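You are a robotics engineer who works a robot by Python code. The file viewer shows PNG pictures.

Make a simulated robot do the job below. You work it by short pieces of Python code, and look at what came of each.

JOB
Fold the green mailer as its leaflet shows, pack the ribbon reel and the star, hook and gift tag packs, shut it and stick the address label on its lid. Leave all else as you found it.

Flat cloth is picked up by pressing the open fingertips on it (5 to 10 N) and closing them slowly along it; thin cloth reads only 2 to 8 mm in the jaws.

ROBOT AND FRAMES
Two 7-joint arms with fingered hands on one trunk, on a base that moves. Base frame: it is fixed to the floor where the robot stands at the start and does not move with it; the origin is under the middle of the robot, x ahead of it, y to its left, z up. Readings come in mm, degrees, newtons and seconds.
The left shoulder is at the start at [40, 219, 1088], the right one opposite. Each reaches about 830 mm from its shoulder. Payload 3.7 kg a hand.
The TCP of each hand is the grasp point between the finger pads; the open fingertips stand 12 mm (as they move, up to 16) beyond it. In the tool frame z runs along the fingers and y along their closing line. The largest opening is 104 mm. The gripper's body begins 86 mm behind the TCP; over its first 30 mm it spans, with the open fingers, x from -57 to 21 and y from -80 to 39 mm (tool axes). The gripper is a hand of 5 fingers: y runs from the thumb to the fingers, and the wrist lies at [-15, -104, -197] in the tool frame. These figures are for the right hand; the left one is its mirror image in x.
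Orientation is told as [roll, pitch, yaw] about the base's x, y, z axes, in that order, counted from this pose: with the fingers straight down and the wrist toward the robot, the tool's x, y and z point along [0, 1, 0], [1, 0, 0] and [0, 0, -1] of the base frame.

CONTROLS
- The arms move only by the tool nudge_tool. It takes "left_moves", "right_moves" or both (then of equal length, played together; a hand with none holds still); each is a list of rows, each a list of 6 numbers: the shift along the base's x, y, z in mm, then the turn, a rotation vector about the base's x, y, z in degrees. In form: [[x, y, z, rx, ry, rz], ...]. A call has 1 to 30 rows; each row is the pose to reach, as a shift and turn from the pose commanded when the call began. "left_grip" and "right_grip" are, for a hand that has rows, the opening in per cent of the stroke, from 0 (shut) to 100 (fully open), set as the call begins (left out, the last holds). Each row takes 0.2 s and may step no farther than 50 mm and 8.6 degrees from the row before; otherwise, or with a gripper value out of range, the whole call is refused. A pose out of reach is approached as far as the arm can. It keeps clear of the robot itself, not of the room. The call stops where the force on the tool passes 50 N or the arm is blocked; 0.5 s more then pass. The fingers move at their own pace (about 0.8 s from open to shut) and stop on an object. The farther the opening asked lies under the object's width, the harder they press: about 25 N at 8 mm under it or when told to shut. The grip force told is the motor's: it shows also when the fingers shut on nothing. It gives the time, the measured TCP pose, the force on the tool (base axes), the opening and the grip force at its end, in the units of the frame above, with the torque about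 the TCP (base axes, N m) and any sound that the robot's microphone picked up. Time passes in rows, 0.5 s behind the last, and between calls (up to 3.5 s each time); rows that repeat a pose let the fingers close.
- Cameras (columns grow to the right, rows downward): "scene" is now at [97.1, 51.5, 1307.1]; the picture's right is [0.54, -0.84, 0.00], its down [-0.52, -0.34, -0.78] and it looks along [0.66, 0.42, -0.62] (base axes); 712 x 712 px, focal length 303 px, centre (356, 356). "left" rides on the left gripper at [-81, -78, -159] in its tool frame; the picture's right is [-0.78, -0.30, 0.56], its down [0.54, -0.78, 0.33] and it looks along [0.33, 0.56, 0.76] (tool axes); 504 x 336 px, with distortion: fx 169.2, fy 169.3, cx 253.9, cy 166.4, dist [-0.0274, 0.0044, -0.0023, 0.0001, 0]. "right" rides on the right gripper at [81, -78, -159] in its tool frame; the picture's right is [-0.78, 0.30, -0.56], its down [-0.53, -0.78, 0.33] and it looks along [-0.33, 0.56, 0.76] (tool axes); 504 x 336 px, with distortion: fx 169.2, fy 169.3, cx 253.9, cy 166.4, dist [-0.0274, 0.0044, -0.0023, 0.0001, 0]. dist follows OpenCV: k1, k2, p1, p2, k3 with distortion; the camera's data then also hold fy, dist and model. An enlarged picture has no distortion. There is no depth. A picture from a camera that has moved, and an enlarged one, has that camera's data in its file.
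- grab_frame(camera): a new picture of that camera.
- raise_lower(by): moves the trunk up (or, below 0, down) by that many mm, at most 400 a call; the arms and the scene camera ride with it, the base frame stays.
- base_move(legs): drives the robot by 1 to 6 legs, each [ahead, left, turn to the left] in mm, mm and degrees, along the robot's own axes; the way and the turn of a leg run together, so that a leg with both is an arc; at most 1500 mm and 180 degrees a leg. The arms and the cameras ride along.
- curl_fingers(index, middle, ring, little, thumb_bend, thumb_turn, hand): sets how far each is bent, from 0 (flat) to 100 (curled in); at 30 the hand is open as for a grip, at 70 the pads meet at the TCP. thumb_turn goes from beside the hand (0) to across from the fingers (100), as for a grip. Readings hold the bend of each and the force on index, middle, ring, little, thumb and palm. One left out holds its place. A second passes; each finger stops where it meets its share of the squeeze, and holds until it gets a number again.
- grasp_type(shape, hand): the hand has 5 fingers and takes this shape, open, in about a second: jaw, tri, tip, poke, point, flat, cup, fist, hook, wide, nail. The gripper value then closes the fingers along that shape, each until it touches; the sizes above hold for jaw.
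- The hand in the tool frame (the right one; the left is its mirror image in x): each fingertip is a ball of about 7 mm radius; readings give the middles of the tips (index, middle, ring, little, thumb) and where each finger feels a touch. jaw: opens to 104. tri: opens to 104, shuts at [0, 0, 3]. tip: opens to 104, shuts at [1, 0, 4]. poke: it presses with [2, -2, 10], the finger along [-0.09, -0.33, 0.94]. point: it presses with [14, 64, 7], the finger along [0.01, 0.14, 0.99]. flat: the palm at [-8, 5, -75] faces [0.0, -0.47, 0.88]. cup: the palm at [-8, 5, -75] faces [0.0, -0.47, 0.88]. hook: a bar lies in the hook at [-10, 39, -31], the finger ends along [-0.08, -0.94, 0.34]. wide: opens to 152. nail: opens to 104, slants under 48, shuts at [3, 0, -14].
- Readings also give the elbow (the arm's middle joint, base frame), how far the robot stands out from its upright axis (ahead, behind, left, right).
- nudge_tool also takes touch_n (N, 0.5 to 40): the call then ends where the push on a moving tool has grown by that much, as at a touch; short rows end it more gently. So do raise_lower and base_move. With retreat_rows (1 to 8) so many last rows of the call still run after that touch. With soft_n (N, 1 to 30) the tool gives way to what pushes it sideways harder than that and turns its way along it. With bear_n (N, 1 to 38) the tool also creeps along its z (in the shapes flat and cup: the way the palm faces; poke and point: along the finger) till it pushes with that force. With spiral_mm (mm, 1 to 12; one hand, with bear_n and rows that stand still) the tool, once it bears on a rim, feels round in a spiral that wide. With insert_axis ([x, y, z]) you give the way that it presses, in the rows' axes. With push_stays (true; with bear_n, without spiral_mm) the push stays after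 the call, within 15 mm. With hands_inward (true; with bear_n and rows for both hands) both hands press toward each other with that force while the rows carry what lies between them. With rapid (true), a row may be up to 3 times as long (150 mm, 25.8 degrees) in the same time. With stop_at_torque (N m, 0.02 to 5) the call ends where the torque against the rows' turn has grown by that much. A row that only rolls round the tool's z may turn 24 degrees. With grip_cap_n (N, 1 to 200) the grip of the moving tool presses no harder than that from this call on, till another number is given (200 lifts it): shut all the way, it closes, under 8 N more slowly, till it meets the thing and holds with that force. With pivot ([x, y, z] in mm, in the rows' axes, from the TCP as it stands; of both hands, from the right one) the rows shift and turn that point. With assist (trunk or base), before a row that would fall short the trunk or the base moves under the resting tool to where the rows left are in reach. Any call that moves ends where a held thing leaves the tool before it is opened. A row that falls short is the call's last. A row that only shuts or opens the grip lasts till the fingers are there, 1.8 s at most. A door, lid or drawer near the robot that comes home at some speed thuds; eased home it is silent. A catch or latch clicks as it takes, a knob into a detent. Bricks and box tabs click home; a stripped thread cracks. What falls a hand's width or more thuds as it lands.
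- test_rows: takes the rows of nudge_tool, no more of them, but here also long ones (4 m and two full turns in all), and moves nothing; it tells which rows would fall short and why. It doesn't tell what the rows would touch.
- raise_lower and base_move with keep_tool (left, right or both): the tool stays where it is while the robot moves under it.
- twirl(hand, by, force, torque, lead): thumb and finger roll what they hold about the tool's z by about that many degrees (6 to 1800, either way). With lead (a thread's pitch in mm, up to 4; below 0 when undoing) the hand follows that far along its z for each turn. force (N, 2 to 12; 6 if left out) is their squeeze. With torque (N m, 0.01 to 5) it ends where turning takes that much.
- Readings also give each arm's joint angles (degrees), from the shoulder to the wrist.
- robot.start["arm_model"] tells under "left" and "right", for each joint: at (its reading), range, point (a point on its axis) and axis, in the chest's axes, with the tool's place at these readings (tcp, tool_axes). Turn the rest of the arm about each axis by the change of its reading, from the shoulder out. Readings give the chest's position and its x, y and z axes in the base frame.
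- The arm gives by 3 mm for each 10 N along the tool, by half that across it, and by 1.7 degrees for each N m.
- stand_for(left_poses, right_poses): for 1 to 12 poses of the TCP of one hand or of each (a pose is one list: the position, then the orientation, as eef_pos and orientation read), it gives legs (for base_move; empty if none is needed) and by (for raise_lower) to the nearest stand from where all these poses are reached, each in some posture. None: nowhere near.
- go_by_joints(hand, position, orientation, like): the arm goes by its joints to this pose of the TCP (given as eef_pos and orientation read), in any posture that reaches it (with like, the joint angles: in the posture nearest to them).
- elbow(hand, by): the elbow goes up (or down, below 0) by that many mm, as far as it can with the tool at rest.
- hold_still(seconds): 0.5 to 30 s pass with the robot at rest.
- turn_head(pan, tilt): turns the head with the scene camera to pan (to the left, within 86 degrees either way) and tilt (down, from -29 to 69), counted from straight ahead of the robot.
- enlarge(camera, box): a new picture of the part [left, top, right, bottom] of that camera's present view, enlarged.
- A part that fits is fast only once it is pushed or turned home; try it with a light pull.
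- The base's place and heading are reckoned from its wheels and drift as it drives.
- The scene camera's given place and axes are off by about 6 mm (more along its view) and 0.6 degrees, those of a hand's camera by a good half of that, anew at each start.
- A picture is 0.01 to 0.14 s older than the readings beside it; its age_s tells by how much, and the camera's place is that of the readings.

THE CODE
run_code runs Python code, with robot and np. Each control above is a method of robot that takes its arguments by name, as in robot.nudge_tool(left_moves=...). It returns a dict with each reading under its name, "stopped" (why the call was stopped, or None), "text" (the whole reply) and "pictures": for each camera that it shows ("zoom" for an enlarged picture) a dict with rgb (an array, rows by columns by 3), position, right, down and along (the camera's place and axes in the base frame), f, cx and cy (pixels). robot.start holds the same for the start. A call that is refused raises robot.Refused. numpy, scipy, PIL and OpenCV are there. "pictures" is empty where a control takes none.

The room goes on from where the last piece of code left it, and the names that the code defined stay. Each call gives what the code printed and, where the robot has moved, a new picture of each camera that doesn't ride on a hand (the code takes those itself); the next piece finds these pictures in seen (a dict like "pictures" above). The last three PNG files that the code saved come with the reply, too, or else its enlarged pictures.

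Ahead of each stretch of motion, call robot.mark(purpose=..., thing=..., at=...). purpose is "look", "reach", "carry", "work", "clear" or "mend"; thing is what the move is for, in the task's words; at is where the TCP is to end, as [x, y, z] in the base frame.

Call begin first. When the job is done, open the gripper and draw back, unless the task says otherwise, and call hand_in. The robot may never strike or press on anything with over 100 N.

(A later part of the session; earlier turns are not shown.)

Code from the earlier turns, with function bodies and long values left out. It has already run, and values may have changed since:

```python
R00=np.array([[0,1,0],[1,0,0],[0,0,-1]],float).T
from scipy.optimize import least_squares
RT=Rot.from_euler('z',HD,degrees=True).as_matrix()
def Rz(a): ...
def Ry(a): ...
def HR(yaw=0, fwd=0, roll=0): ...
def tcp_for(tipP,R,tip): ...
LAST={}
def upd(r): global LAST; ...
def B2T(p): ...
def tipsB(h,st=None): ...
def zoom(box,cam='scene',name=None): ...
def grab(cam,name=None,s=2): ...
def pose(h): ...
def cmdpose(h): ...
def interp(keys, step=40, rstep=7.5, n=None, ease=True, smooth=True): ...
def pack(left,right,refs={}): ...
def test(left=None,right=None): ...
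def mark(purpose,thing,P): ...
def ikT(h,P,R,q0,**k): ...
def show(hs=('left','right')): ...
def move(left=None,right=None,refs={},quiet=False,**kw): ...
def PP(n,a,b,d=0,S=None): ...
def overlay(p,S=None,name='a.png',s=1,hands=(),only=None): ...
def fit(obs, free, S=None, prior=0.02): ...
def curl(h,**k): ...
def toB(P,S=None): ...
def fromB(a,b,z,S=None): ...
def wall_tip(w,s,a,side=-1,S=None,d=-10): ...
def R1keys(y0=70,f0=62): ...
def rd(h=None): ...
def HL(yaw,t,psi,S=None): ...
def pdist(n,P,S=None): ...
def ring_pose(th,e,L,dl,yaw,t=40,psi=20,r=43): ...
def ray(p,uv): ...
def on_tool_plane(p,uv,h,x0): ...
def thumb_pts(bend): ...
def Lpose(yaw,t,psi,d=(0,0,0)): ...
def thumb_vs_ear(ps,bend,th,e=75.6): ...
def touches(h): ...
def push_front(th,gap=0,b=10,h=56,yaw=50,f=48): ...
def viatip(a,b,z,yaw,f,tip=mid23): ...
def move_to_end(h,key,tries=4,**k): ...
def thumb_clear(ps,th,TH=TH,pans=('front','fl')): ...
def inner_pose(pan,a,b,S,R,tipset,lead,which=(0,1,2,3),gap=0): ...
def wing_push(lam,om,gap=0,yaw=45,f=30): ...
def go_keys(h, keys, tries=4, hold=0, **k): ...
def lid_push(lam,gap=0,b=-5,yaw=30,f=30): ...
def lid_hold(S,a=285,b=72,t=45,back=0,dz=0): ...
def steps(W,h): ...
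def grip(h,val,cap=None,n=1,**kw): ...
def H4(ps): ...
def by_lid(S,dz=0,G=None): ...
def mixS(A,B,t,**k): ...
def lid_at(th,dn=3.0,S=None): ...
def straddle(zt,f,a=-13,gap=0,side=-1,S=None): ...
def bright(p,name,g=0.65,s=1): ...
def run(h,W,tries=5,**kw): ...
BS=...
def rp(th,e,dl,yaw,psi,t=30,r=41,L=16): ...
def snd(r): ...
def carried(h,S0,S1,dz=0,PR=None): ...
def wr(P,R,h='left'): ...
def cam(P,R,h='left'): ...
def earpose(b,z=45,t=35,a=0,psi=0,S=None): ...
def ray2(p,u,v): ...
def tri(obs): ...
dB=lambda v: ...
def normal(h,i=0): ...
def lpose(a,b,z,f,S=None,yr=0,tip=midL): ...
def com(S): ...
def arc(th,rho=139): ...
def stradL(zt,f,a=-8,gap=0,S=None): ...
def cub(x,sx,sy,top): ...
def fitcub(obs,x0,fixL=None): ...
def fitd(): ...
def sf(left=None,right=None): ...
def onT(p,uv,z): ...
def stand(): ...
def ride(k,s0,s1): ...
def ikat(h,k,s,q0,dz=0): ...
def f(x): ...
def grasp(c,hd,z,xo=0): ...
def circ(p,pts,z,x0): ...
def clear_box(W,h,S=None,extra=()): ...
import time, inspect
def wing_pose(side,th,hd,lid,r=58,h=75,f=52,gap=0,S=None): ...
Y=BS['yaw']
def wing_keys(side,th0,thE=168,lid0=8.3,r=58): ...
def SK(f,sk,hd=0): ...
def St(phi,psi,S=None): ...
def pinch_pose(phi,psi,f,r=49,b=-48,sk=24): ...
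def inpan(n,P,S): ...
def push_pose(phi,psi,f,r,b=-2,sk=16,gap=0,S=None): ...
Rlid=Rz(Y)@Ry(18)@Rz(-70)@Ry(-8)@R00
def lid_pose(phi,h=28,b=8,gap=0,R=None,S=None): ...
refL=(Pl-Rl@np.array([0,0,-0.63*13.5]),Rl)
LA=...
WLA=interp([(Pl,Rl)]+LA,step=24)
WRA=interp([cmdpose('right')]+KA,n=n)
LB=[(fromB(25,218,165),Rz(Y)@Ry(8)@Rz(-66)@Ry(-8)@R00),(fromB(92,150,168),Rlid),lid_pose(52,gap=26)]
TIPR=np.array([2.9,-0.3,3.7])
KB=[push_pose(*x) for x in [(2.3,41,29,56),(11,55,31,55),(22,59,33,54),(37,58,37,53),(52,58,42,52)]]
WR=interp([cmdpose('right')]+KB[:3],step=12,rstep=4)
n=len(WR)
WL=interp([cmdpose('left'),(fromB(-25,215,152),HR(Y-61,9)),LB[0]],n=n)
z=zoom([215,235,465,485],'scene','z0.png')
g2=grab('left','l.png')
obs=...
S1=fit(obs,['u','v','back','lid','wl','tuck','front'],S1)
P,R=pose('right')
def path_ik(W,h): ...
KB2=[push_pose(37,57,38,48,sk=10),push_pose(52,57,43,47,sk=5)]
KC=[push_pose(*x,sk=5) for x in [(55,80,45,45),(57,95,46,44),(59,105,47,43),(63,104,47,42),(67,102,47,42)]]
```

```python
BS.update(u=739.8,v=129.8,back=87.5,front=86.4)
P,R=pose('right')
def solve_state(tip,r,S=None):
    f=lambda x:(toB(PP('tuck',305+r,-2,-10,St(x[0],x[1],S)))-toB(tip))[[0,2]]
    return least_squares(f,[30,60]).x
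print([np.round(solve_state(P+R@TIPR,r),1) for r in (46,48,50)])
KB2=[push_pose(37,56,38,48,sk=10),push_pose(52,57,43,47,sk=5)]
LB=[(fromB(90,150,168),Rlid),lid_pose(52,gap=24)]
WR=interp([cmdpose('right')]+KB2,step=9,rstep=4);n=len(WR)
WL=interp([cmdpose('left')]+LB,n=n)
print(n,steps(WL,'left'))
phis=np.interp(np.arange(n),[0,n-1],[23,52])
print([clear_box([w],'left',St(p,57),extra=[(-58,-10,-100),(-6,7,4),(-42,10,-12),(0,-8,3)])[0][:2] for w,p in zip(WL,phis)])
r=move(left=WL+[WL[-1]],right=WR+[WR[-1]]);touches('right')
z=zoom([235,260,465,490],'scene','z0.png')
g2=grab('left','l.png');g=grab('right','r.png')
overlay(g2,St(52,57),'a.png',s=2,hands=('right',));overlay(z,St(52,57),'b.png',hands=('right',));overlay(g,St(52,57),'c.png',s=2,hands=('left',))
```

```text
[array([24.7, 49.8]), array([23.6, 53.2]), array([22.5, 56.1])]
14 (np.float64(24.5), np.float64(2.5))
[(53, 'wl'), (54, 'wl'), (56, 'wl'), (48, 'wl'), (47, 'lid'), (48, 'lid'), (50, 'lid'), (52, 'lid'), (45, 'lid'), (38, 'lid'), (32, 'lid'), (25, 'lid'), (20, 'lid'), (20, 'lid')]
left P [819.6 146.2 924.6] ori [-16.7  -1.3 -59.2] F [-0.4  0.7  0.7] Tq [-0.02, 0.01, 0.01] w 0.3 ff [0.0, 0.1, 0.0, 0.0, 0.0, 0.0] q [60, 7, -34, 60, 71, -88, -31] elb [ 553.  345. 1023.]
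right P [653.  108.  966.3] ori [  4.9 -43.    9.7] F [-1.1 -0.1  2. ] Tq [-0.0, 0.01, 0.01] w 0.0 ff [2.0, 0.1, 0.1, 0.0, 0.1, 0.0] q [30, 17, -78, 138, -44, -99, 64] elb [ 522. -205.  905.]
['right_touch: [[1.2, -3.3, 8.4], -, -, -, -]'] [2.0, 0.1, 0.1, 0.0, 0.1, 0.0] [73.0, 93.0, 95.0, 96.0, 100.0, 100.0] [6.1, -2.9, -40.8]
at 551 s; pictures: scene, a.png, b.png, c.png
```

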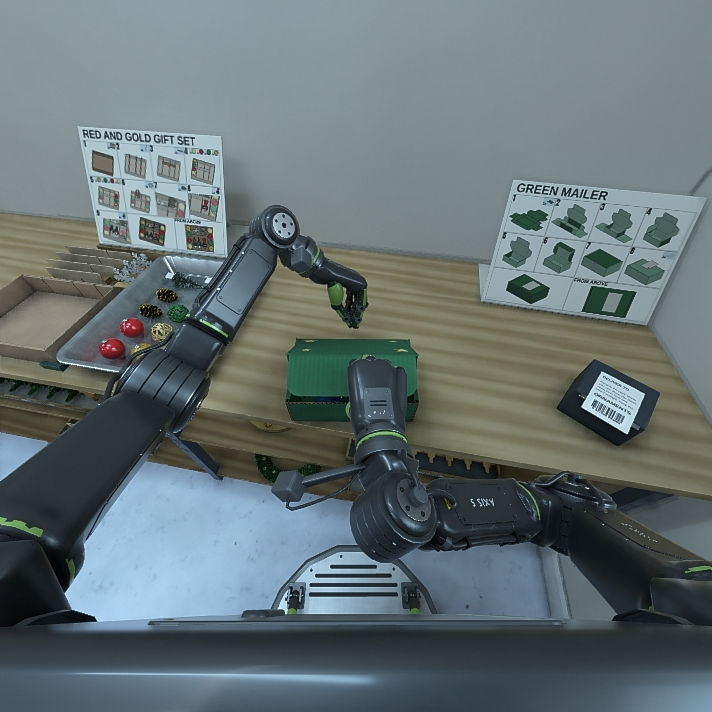

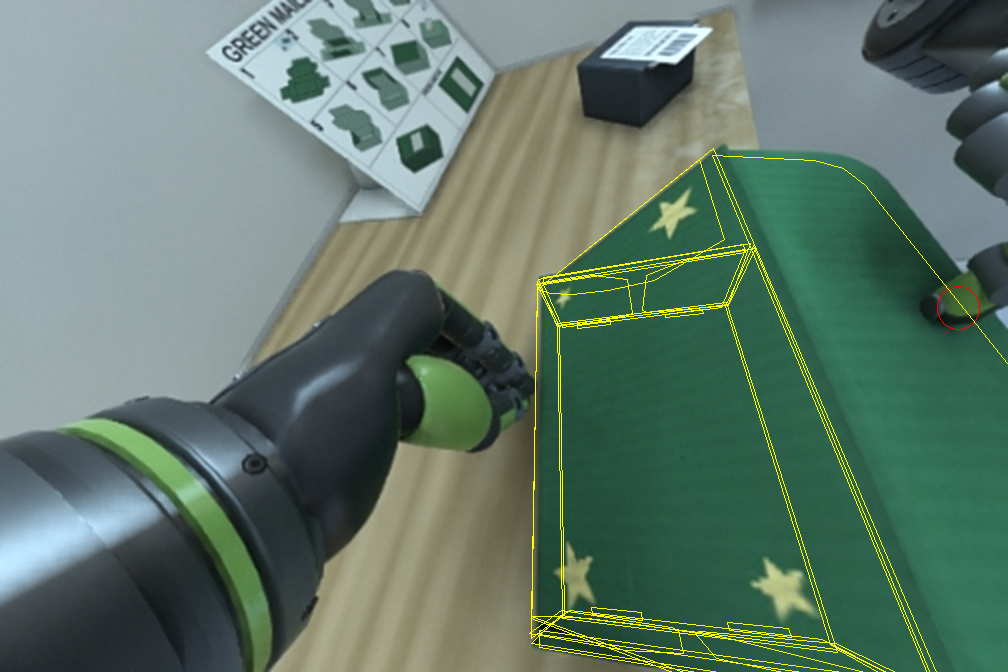

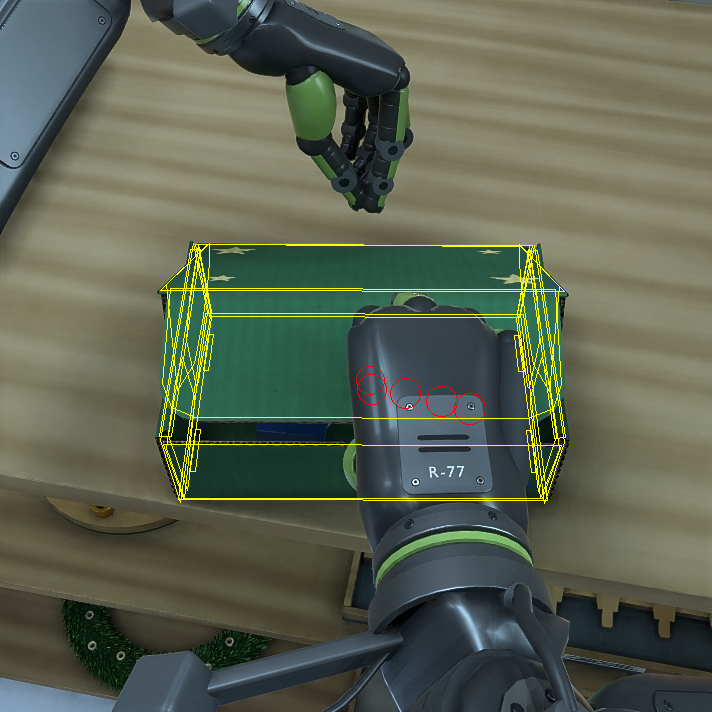

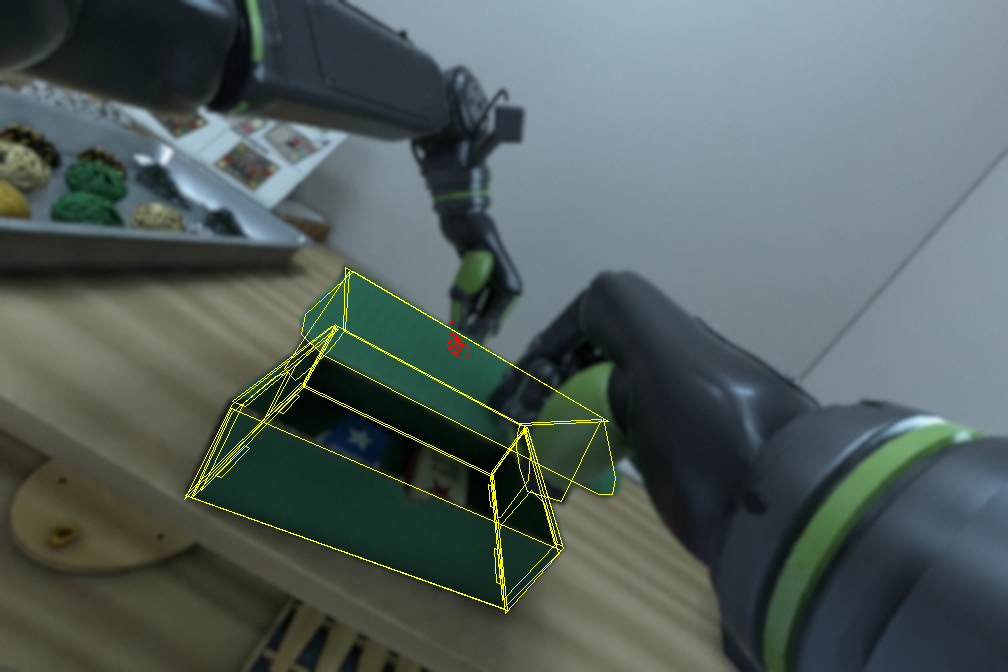

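```python
z=zoom([270,320,440,430],'scene','z0.png')
gz=zoom([70,110,330,330],'right','r.png')
g2=grab('left','l.png')
print(z['rgb'].shape,gz['rgb'].shape)
```

```text
(712, 712, 3) (332, 504, 3)
at 551 s; pictures: z0.png, r.png, l.png
```

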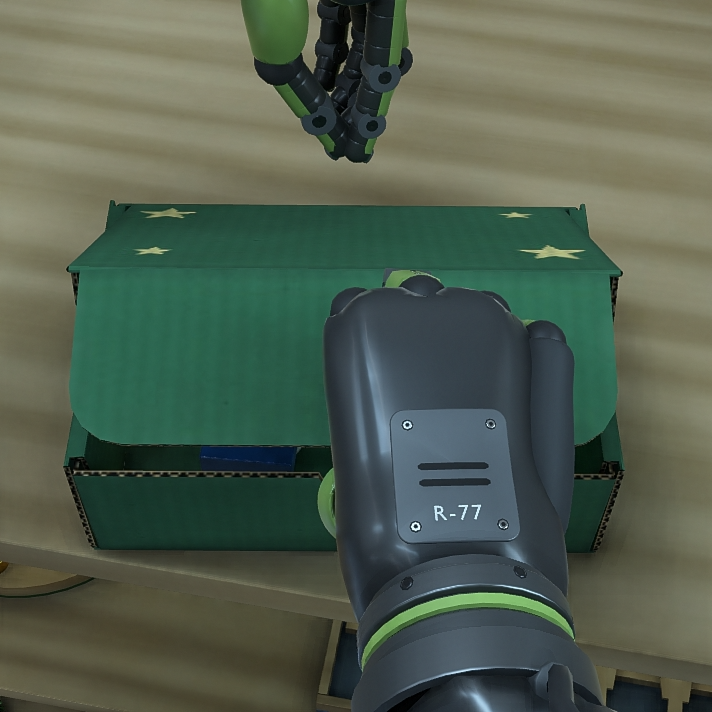

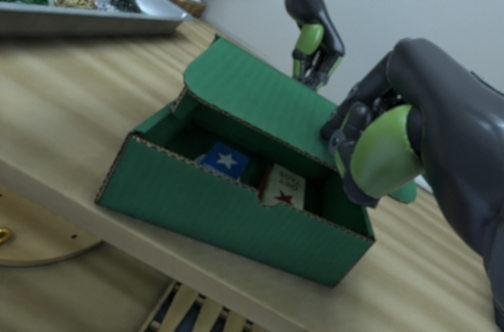

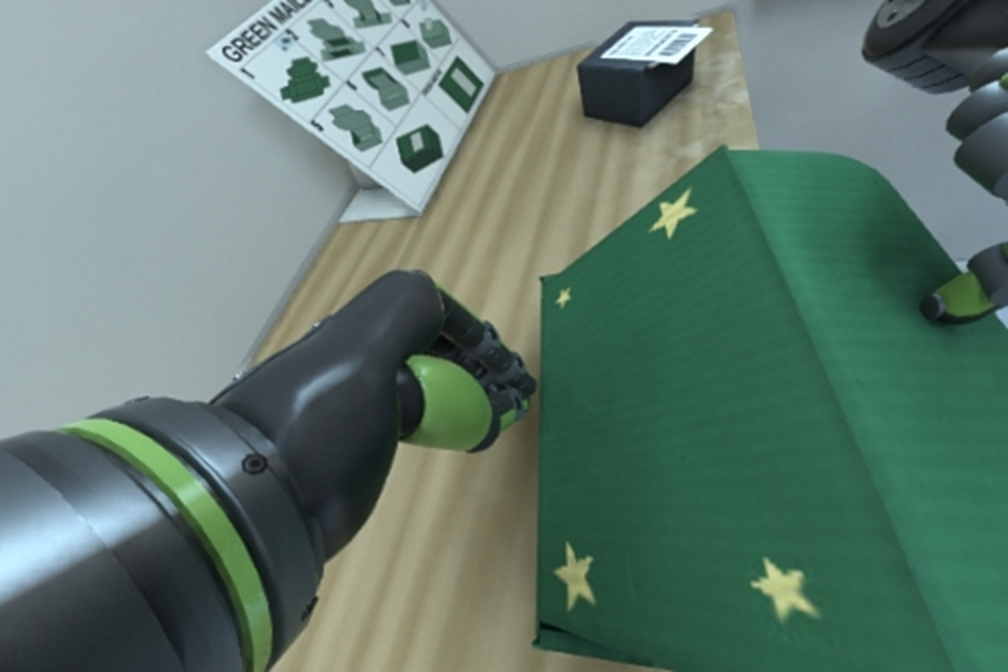

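```python
obs=[(z,'lid',305,109.5,(68,268),-3),(z,'lid',305,-109.5,(621,273),-3),(z,'tuck',376,60,(190,444),-3),(z,'front',-154,117.5,(70,472),-1.5),(z,'front',-154,-117.5,(617,476),-1.5),
     (z,'base',-77.5,120.5,(92,547),-3),(z,'base',-77.5,-120.5,(597,551),-3),(z,'back',154,117.5,(113,202),-1.5),(z,'back',154,-117.5,(582,205),-1.5),
     (g2,'lid',305,-109.5,(724/2,145/2),-3),(g2,'back',154,-117.5,(541/2,277/2),-3),(g2,'back',154,117.5,(536/2,636/2),-3),(g2,'tuck',371,-99,(860/2,162/2),-3),
     (gz,'lid',305,109.5,(217,35),-3),(gz,'tuck',371,99,(185,80),-1.5),(gz,'front',-154,117.5,(132,135),-1.5),(gz,'front',-154,-117.5,(374,240),-1.5),(gz,'base',-77.5,120.5,(96,202),-3),(gz,'base',-77.5,-120.5,(334,287),-3)]
S1=St(52,55)
S1=fit(obs,['u','v','yaw','back','lid','tuck','front'],S1);print(S1['back']+S1['lid']-90)
P,R=pose('right');print(inpan('tuck',P+R@TIPR,S1))
for phi,psi in [(55,80),(57,95),(59,100),(59,105),(61,104),(63,104),(67,102)]:
    S=St(phi,psi,S1);print(phi,psi,np.round(toB(PP('tuck',376,0,-3,S),S1),1),np.round(toB(PP('tuck',305+43,0,-10,S),S1),1))
print(np.round(toB(PP('front',-154,0,0,S1),S1),1))
```

```text
{'u': 742.2, 'v': 129.6, 'yaw': 9.3, 'back': 90.9, 'lid': 51.8, 'tuck': 53.5, 'front': 86.8} res [ 3.  -0.3 -1.5 -1.4 -5.8 -0.2  5.3  0.1 -3.1 -0.5  5.   0.3 -4.  -0.6  7.   3.1 -6.2  3.5 -3.   0.4 -1.7  1.8 -3.5  0.2  0.7 -2.  -0.2  0.  -2.4
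  3.2  1.   2.9 -0.3  2.3 -0.2  2.5 -1.2  1.1]
52.74796956481248
[350.4  -3.8  -8.4]
55 80 [-98.7   0.  112.5] [-83.8  -0.  137.2]
57 95 [-85.    0.   95.2] [-78.1   0.  123.3]
59 100 [-80.   0.  87.] [-76.5  -0.  115.7]
59 105 [-74.2   0.   84.9] [-73.2   0.  113.8]
61 104 [-75.6   0.   80. ] [-75.1   0.  108.9]
63 104 [-75.7   0.   74.7] [-76.2   0.  103.6]
67 102 [-77.7  -0.   64.6] [-79.3  -0.   93.4]
[-80.3  -0.   75. ]
at 551 s; pictures: none, as the robot has not moved
```

```python
BS.update(u=742.0,v=129.6,yaw=9.35,back=90.3,front=86.8);Y=BS['yaw']
Pt,Rt=lid_pose(52.7,h=15,b=6,gap=0)
print(np.round(toB(Pt),1),np.round(toB(pose('left')[0]),1))
mark('work','lid of the green mailer',Pt)
zt=Rt[:,2]
Wd=interp([cmdpose('left'),(Pt-zt*8,Rt)],step=9,ease=False)
r=move(left=Wd,quiet=True)
r=move(left=[(Pt-zt*4,Rt),(Pt,Rt),(Pt+zt*3,Rt),(Pt+zt*6,Rt)],touch_n=2.5)
print(np.round(toB(pose('left')[0]),1))
r=move(left=[cmdpose('left')]*3,bear_n=7,push_stays=True);touches('left');show(['right'])
print(np.round(toB(pose('left')[0]),1))
z=zoom([270,320,440,430],'scene','z0.png')
g2=grab('left','l.png');g=grab('right','r.png')
overlay(g2,St(52.7,53.5),'a.png',s=2,hands=('right',),only=('lid','tuck','back'))
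```

```text
[74.  -1.  93.9] [ 79.3   3.8 121.3]
NOTE: ["stopped in row 4 (left hand): the force on the tool changed by as much as was asked; the commanded pose now lies on the row's line, as far along as the tool got"]
left P [814.  138.3 898. ] ori [-16.8  -1.4 -59.3] F [ 0.9 -1.4  0.1] Tq [-0.0, 0.01, 0.02] w 0.3 ff [0.0, 0.0, 0.1, 0.1, 0.0, 0.0] q [57, 7, -35, 61, 70, -86, -32] elb [ 545.  348. 1011.]
[72.5 -3.1 94.7]
left P [814.  138.1 897.6] ori [-16.9  -1.9 -59.1] F [0.9 0.8 6.3] Tq [-0.09, -0.02, 0.07] w 0.3 ff [0.0, 0.1, 0.0, 0.1, 0.0, 0.0] q [56, 7, -35, 61, 70, -86, -32] elb [ 544.  345. 1006.]
[] [0.0, 0.1, 0.0, 0.1, 0.0, 0.0] [70.0, 71.0, 71.0, 71.0, 72.0, 100.0] [1.3, -2.3, 1.4]
right P [652.8 107.9 966.4] ori [  5.  -43.    9.8] F [-0.4 -0.2  1.3] Tq [0.01, -0.04, -0.01] w 0.0 ff [0.9, 0.0, 0.1, 0.0, 0.0, 0.0] q [30, 17, -78, 138, -44, -99, 64] elb [ 522. -205.  905.]
[72.4 -3.4 94.3]
at 554 s; pictures: scene, l.png, r.png, a.png
```

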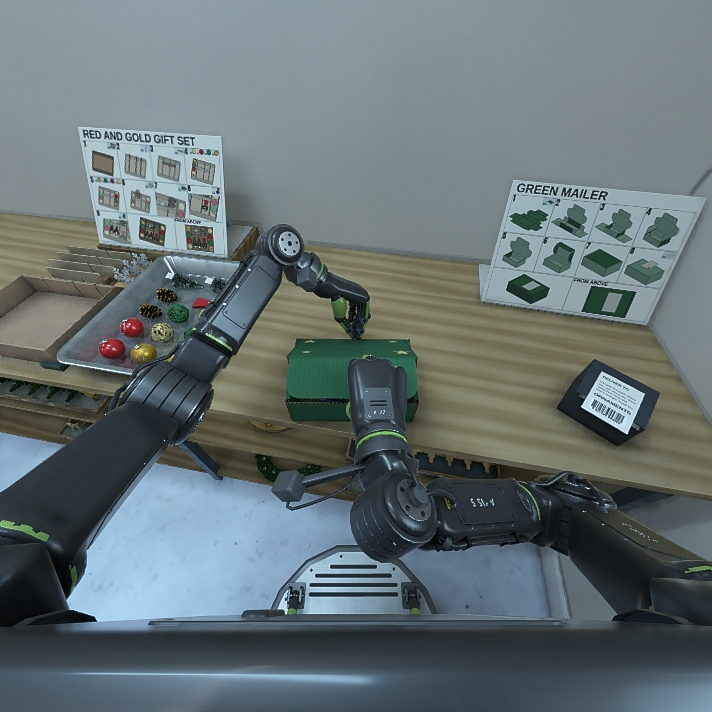

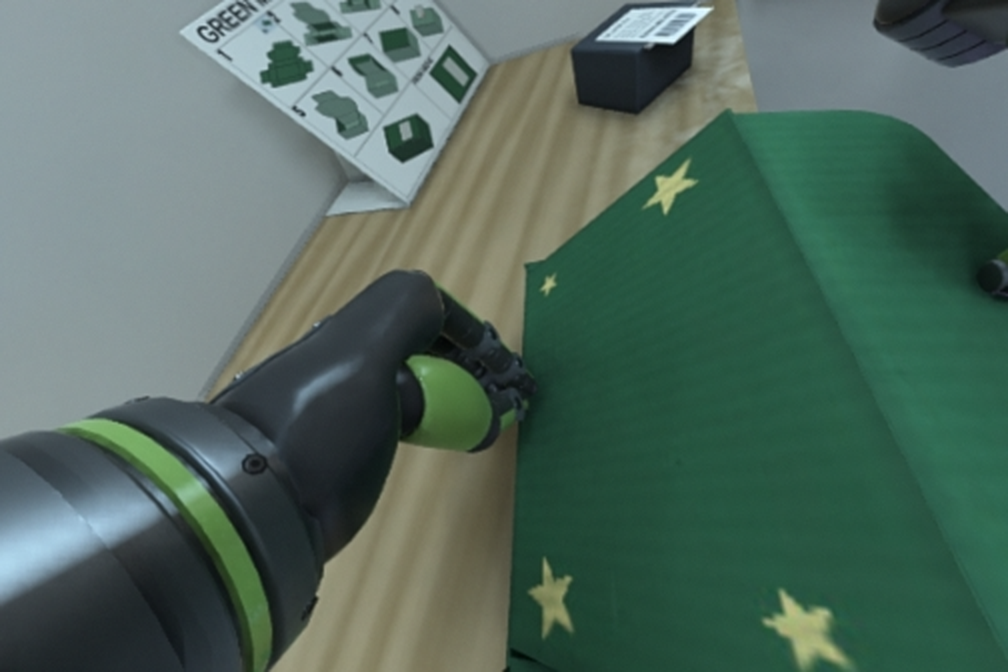

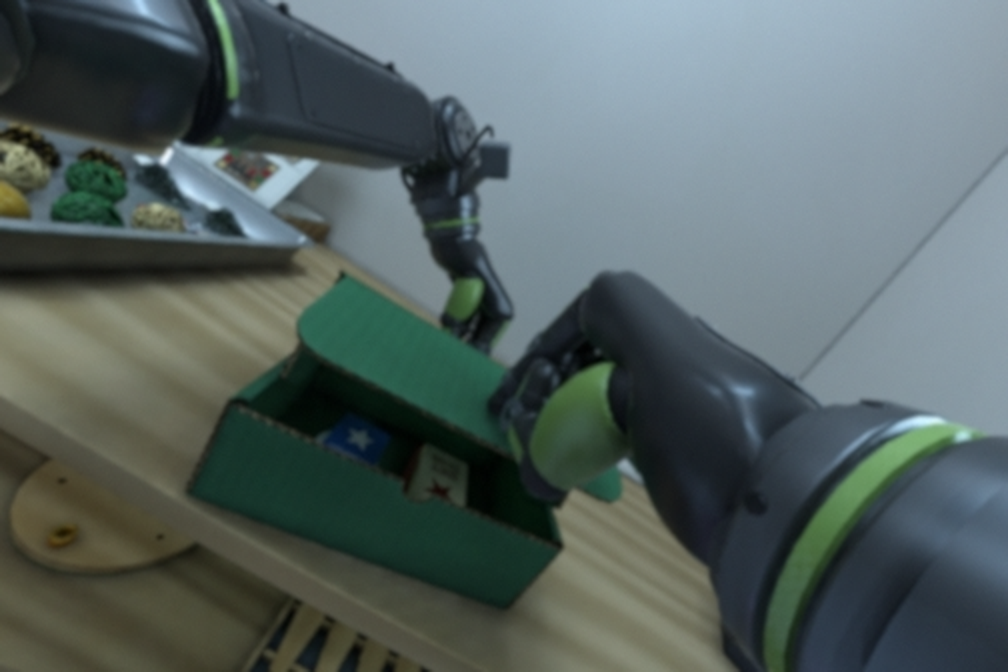

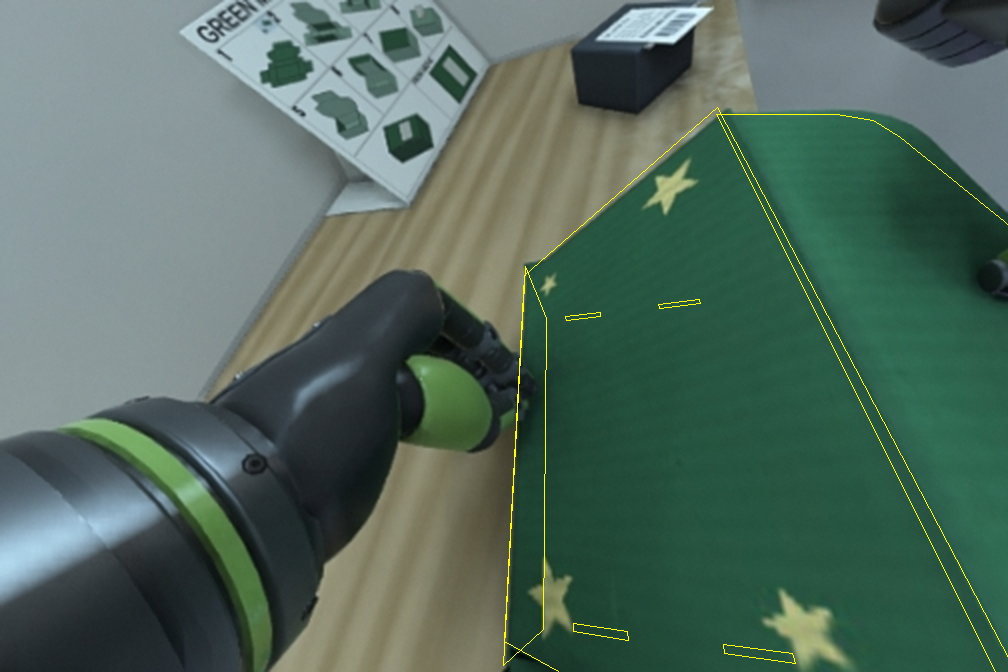

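```python
KC=[push_pose(54,72,44,43,sk=5,gap=-2),push_pose(55,90,45,40.5,sk=5,gap=-2.5),push_pose(57,107,47,38.5,sk=5,gap=-3)]
for P,R in KC: print(np.round(toB(P+R@TIPR),1))
mark('work','tuck flap of the green mailer',KC[-1][0])
WR=interp([cmdpose('right')]+KC,step=6,rstep=3)
r=run('right',WR+[WR[-1]]);touches('right');show(['left'])
z=zoom([270,320,440,430],'scene','z0.png')
gz=zoom([70,90,330,270],'right','r.png')
g2=grab('left','l.png')
print(np.round(toB(pose('left')[0]),1),np.round(toB(pose('right')[0]+pose('right')[1]@TIPR),1))
```

```text
[-83.7  -2.  143.7]
[-74.7  -2.  131.9]
[-65.4  -2.  121.7]
right P [676.1 114.2 929.7] ori [  5.  -46.8   9.3] F [-4.9 -1.8  2.2] Tq [-0.05, 0.03, 0.03] w 0.0 ff [5.6, 0.0, 0.1, 0.0, 0.0, 0.0] q [28, 21, -80, 129, -50, -90, 73] elb [ 515. -232.  905.]
['right_touch: [[5.7, -8.7, 6.6], -, -, -, -]'] [5.6, 0.0, 0.1, 0.0, 0.0, 0.0] [75.0, 93.0, 95.0, 96.0, 100.0, 100.0] [6.1, -2.9, -40.8]
left P [812.8 138.1 892. ] ori [-16.5  -1.8 -59.1] F [1.8 0.4 5.8] Tq [0.0, 0.0, -0.01] w 0.3 ff [0.1, 0.0, 0.1, 0.0, 0.0, 0.0] q [56, 7, -35, 61, 70, -85, -32] elb [ 543.  345. 1004.]
[71.3 -3.1 88.7] [-65.2  -1.3 123.8]
at 557 s; pictures: scene, z0.png, r.png, l.png
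```

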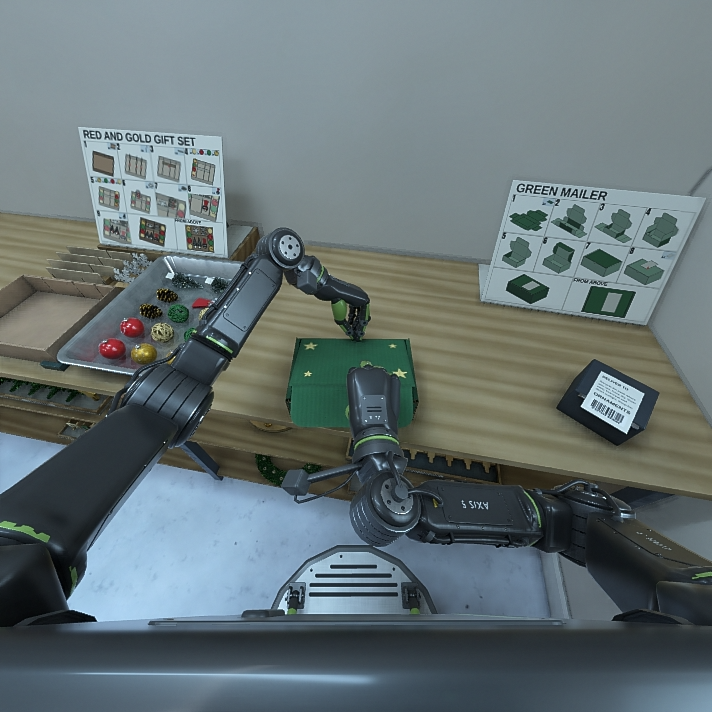

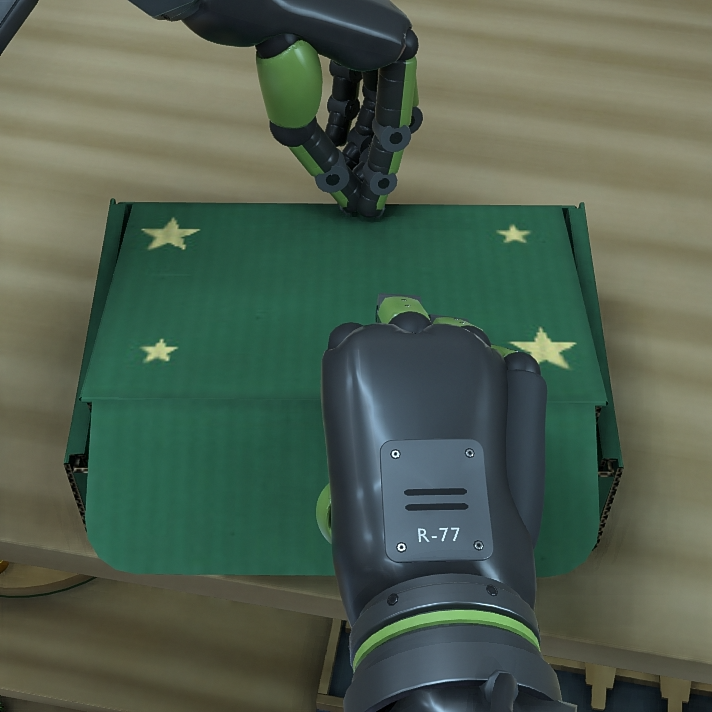

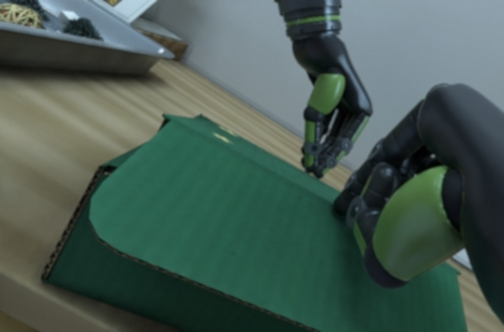

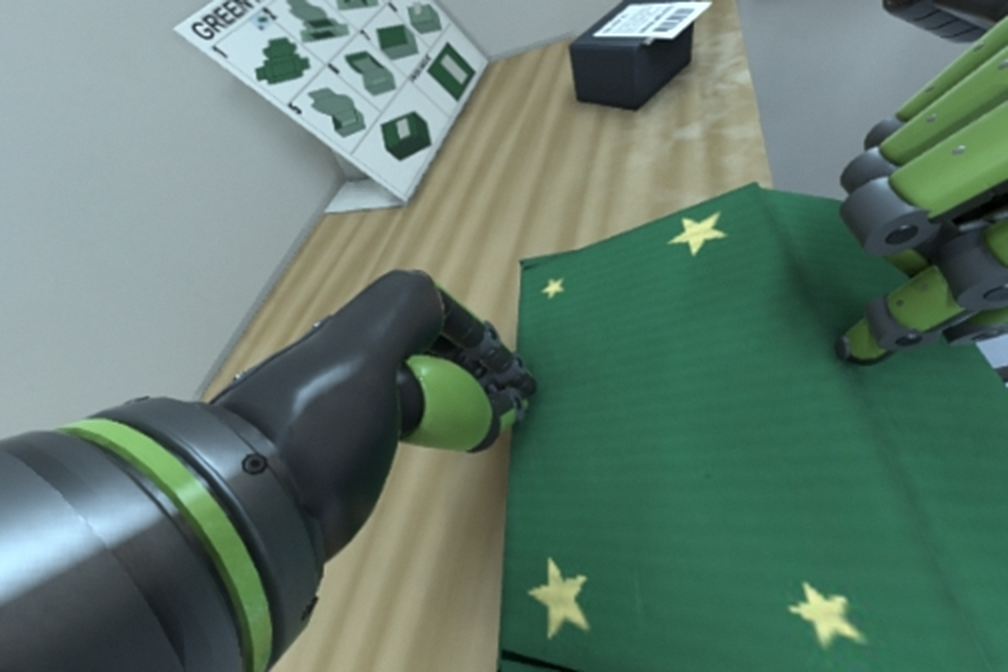

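```python
obs=[(z,'lid',305,109.5,(81,398),-3),(z,'lid',305,-109.5,(607,403),-3),(z,'tuck',376,60,(195,574),-3),(z,'front',-154,117.5,(70,470),-1.5),(z,'front',-154,-117.5,(617,474),-1.5),
     (z,'back',154,117.5,(113,200),-1.5),(z,'back',154,-117.5,(582,204),-1.5),
     (g2,'lid',305,-109.5,(756/2,183/2),-3),(g2,'back',154,-117.5,(521/2,261/2),-3),
     (gz,'lid',305,109.5,(164,115),-3),(gz,'tuck',371,99,(90,215),-1.5),(gz,'front',-154,117.5,(103,169),-1.5),(gz,'base',-77.5,120.5,(43,278),-3)]
S1=St(75,45)
S1=fit(obs,['u','v','yaw','back','lid','tuck','front'],S1);print(S1['back']+S1['lid']-90)
P,R=pose('right');tip=B2T(tipsB('right')[0]);print(np.round(R.T@(tip-P),1),inpan('tuck',tip,S1),inpan('lid',tip,S1))
zh=zoom([330,310,390,350],'scene','h.png')
zz=zoom([330,280,390,345],'scene','h2.png')
gl=zoom([380,60,504,200],'left','l.png')
```

```text
{'u': 742.7, 'v': 130.4, 'yaw': 9.1, 'back': 91.0, 'lid': 74.9, 'tuck': 33.5, 'front': 86.4} res [ 0.9 -0.7 -3.6 -0.9 -4.5 -1.3  3.7  0.1 -5.7  0.9  6.6  3.5 -7.5  3.8 -1.4  1.3 -0.8  2.2  2.8  1.7 -0.9  1.   3.3  6.1  2.6  3.8]
75.9290450149629
[  4.1 -10.2  -1.3] [308.   -1.6 -11.5] [313.   -1.6  -8.2]
at 557 s; pictures: h.png, h2.png, l.png
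```

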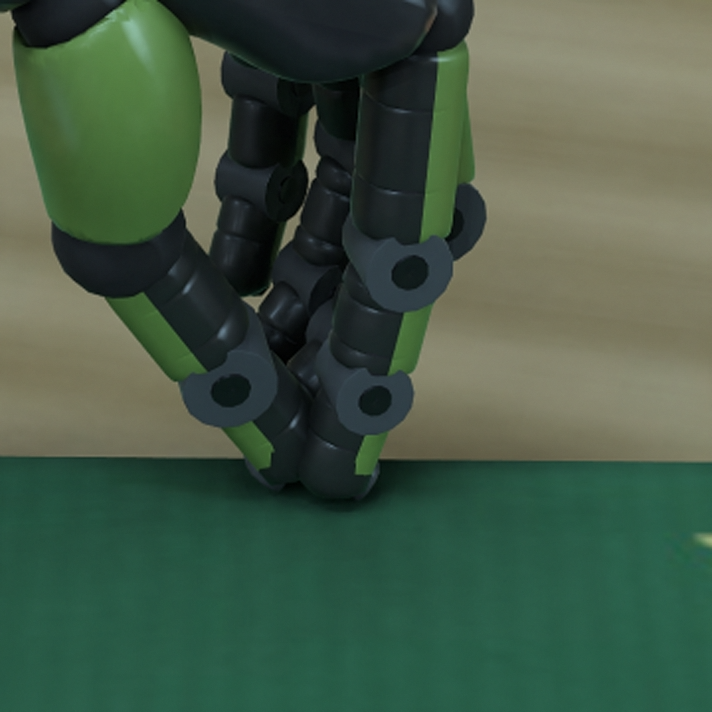

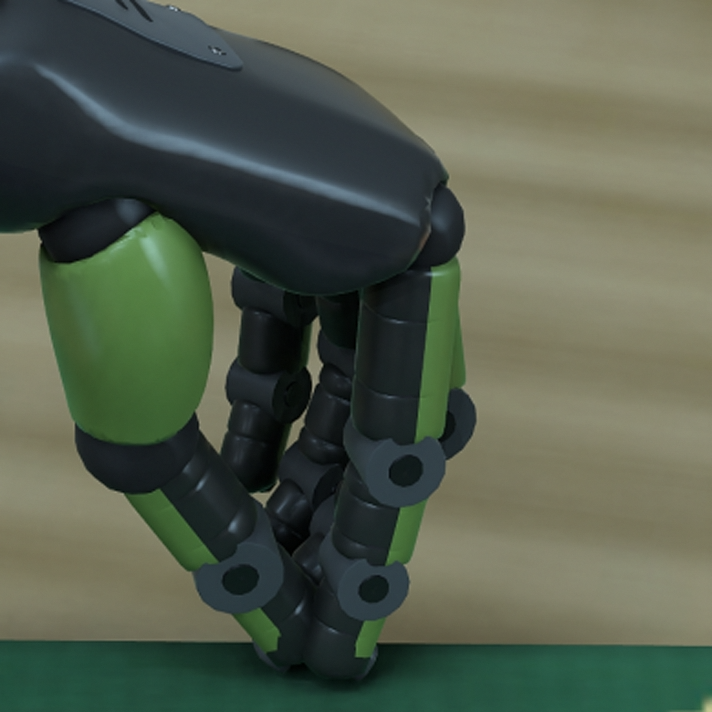

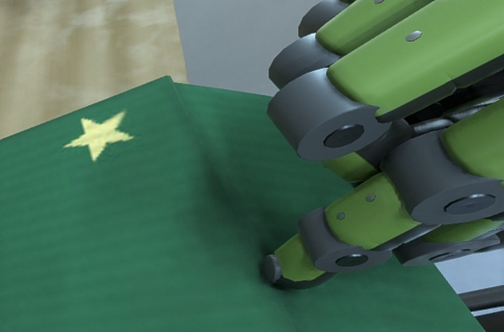

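```python
def on_tool_plane(p,uv,h,x):
    P,R=pose(h);o=B2T(p['position']);d=RT.T@np.array(ray(p,uv)[1] if isinstance(ray(p,uv),tuple) else ray(p,uv))
    o=R.T@(o-P);d=R.T@d;t=(x-o[0])/d[0];return np.round(o+t*d,1)
print(ray(zz,(300,300)))
for nm,uv,x in (('tipI',(338,648),-6),('DIP',(374,588),-17),('PIP',(406,470),-20),('MCP',(432,222),-14),('tipT',(288,640),0),('IP',(239,580),-14),('tMCP',(135,440),-8)):
    print(nm,on_tool_plane(zz,uv,'left',x))
P,R=pose('left');print([np.round(R.T@(B2T(t)-P),1) for t in tipsB('left')])
for nm,uv,x in (('tip',(285,268),4),('DIP',(350,260),13),('PIP',(470,205),16),('mPIP',(343,135),-2)):
    print(nm,on_tool_plane(gl,uv,'right',x))
```

```text
(array([ 379.2,   66.4, 1359.9]), array([ 0.7,  0.1, -0.7]))
tipI [ -6.  371.2 242.1]
DIP [-17.  380.9 225.2]
PIP [-20.  403.8 200.4]
MCP [-14.  448.5 149.7]
tipT [  0.  359.4 230.8]
IP [-14.  336.  186.1]
tMCP [ -8.  323.4 130.9]
[array([-5.4,  3.4,  3.7]), array([11.9,  1.6,  3.3]), array([27.2,  4.4,  0.3]), array([ 42. ,   5.4, -11.8]), array([ 1.3, -2.3,  1.4])]
tip [    4.  -1439.    151.1]
DIP [  13.  5764.5 -365.2]
PIP [  16.  1162.8   37.5]
mPIP [  -2.  -499.1 -101.3]
at 557 s; pictures: none, as the robot has not moved
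```

```python
def on_tool_plane(p,uv,h,x):
    P,R=pose(h);o,d=ray(p,uv)
    o=R.T@(o-P);d=R.T@d;t=(x-o[0])/d[0];return np.round(o+t*d,1)
for nm,uv,x in (('tipI',(338,648),-6),('DIP',(374,588),-17),('PIP',(406,470),-20),('MCP',(432,222),-14),('tipT',(288,640),0),('IP',(239,580),-14),('tMCP',(135,440),-8)):
    print(nm,on_tool_plane(zz,uv,'left',x))
for nm,uv,x in (('tip',(285,268),4),('DIP',(350,260),13),('PIP',(470,205),16),('mPIP',(343,135),-2)):
    print(nm,on_tool_plane(gl,uv,'right',x))
```

```text
tipI [-6.  6.  5.]
DIP [-17.   11.4 -12.7]
PIP [-20.   19.6 -37.1]
MCP [-14.   32.1 -80.9]
tipT [ 0.  -2.   3.8]
IP [-14.  -13.4 -21.1]
tMCP [ -8.  -26.8 -52.1]
tip [ 4.  -2.6 -0.7]
DIP [ 13.    9.1 -14.7]
PIP [ 16.   22.5 -35.2]
mPIP [ -2.   37.8 -30. ]
at 557 s; pictures: none, as the robot has not moved
```

```python
BS.update(u=742.5,v=130.0,yaw=9.25,back=90.5,front=86.6);Y=BS['yaw']
def edge(phi,psi,S=None): return PP('tuck',376,0,-1.5,St(phi,psi,S))
for psi in (38,55,70,85,100,108): print(psi,np.round(toB(edge(52,psi))))
def back_pose(E,s,f,sk=0,hd=0,b=8,deep=0):
    # the fingers' backs touch the edge E, s mm up from the tips
    R=SK(f,sk,hd);pt=np.array([-10,11+0.45*s*0.91,4-s*0.91])
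    return tcp_for(E+dB([deep,b-10,0]),R,pt),R
for hd in (0,-12):
    K=[back_pose(edge(52,38),14,16,hd=hd,deep=-6),back_pose(edge(52,70),22,16,hd=hd),back_pose(edge(52,108),16,24,hd=hd)]
    for P,R in K: print(np.round(toB(P)),np.round(toB(P+R@[-15,-104,-197])),np.round(toB(P+R@[81,-78,-159])))
    test(right=[(fromB(-70,-2,175),SK(35,0,hd/2))]+K)
print(LAST['chest position'],LAST['trunk travel left (down, up)'])
```

```text
38 [-113.    0.  168.]
55 [-110.   -0.  147.]
70 [-102.    0.  130.]
85 [-91.  -0. 116.]
100 [-75.  -0. 105.]
108 [-66.  -0. 101.]
[-133.    8.  155.] [-287.   -7.  316.] [-252.   89.  286.]
[-117.    8.  109.] [-271.   -7.  270.] [-236.   89.  241.]
[-78.   8.  84.] [-253.   -7.  222.] [-214.   89.  198.]
TEST: every row is in reach
right fingertips at the last pose, as now bent (base frame): [[457.0, 485.0, 884.0], [457.0, 467.0, 928.0], [464.0, 451.0, 934.0], [469.0, 439.0, 940.0], [449.0, 480.0, 923.0]]
[-130.   11.  155.] [-284.   28.  316.] [-230.  115.  286.]
[-115.   11.  109.] [-269.   28.  270.] [-214.  115.  241.]
[-76.  10.  84.] [-250.   32.  222.] [-192.  118.  198.]
TEST: right hand would fall short: row 2 (row 2: the arm would meet the robot's body; short by 26.0 mm and 8.0 degrees; another posture of the arm reaches the last pose; with assist the robot looks for a place from which the rows are in reach)
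right fingertips at the last pose, as now bent (base frame): [[457.0, 490.0, 884.0], [453.0, 473.0, 928.0], [456.0, 456.0, 934.0], [459.0, 443.0, 940.0], [447.0, 487.0, 923.0]]
[196.0, 201.1, 1167.0] [-404.0, 67.0]
at 557 s; pictures: scene
```

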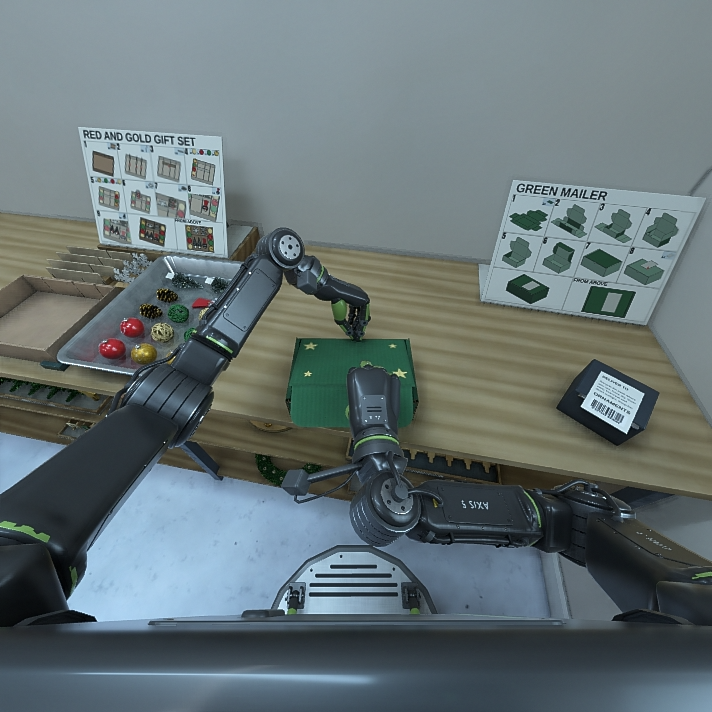

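```python
Pl,Rl=pose('left');refL=(Pl+Rl[:,2]*0.63*6,Rl)
Pstop,Rstop=lid_pose(64,h=50,b=22,gap=-1.5)
print(np.round(toB(Pl),1),np.round(toB(Pstop),1))
Pr,Rr=cmdpose('right');print(np.round(toB(Pr),1))
def at(a,b,z,R): return (fromB(a,b,z),R)
R1=[(Pr+dB([-6,0,1]),Rr),(Pr+dB([-11,0,0]),Rr)]
Pq=R1[-1][0]
RK=[at(-84,-2,143,SK(42,4)),at(-112,2,152,SK(32,3)),at(-146,6,146,SK(21,2)),at(-152,8,118,SK(17,2))]
WR=R1+[R1[-1]]*3+interp([R1[-1]]+RK,step=13,rstep=4.5)
WL=[refL,refL]+interp([refL,(Pl+dB([-8,6,12]),Rl),(Pstop+dB([0,0,3]),Rstop),(Pstop,Rstop)],n=5,ease=False)
WL+= [WL[-1]]*(len(WR)-len(WL))
print(len(WR),steps(WR,'right'),steps(WL,'left'))
PUSH=[back_pose(edge(*s),sv,f,sk=2,deep=dp) for s,sv,f,dp in [((64,38),14,17,0),((60,55),21,17,1),((55,78),21,18,2),((52,95),18,20,3),((51,107),15,22,3)]]
for P,R in PUSH: print(np.round(toB(P),1))
test(right=WR[:1]+RK+PUSH)
```

```text
[70.7 -3.3 88.7] [ 38.7  15.  106.3]
[-66.7  -4.8 125.5]
16 (np.float64(14.2), np.float64(4.2)) (np.float64(11.9), np.float64(0.2))
[-141.9    8.3  113.5]
[-131.7    8.5  100.7]
[-110.9    8.5   93.1]
[-91.    8.4  90.8]
[-76.5   8.3  89.2]
TEST: every row is in reach
right fingertips at the last pose, as now bent (base frame): [[458.0, 486.0, 890.0], [460.0, 468.0, 933.0], [468.0, 453.0, 939.0], [473.0, 441.0, 944.0], [452.0, 481.0, 928.0]]
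at 557 s; pictures: scene
```

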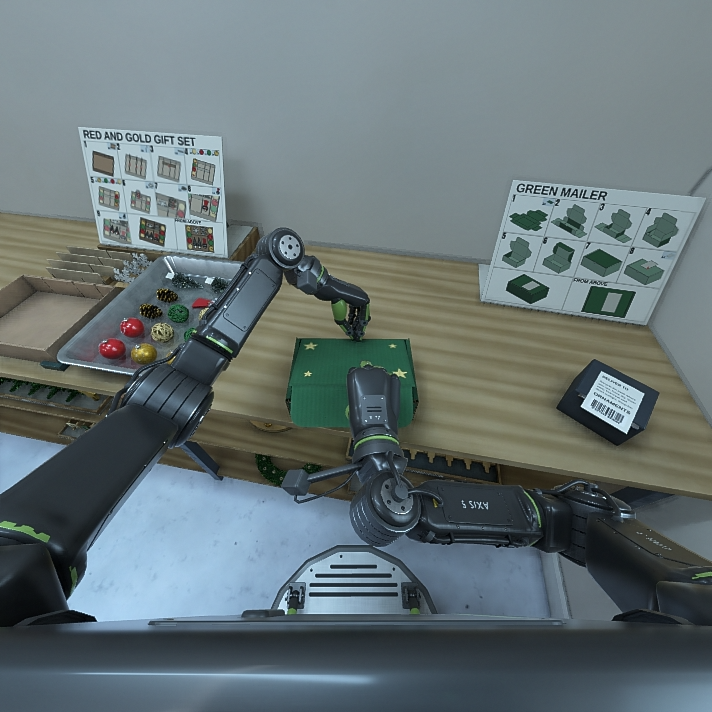

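```python
mark('mend','tuck flap of the green mailer',RK[-1][0])
r=upd(robot.nudge_tool(**pack(WL,WR,{'left':refL})));print(r['stopped']);show(['left','right'])
if r['stopped'] and 'held thing' in r['stopped']: print('early stop')
else:
    curl('right',index=70,middle=70,ring=70,little=70)
print(np.round(toB(pose('left')[0]),1),np.round(toB(pose('right')[0]),1))
z=zoom([270,320,440,430],'scene','z0.png')
g=grab('right','r.png')
g2=grab('left','l.png')
```

```text
None
left P [778.7 152.5 910.7] ori [-17.3  -1.4 -59. ] F [ 1.  -0.1  1.3] Tq [-0.07, 0.0, -0.01] w 0.3 ff [0.0, 0.0, 0.0, 0.0, 0.0, 0.0] q [52, 12, -33, 75, 71, -90, -25] elb [526. 372. 988.]
right P [592.3 113.2 919.8] ori [  1.7 -17.4   9.4] F [-0.2 -0.5 -0.1] Tq [0.01, 0.02, 0.02] w 0.0 ff [0.0, 0.0, 0.0, 0.0, 0.0, 0.1] q [12, 0, -64, 138, -40, -110, 42] elb [ 423. -129.  858.]
None [66.0, 88.0, 90.0, 91.0, 100.0, 100.0] [[4.8, 6.4, 5.5], [-8.3, -3.1, -38.4], [-24.4, -5.7, -46.5], [-36.9, -7.2, -54.6], [6.1, -2.9, -40.8]] [0.0, 0.1, 0.0, 0.0, 0.0, 0.1]
[ 39.4  16.5 107.4] [-151.     7.3  116.7]
at 561 s; pictures: scene, z0.png, r.png, l.png
```

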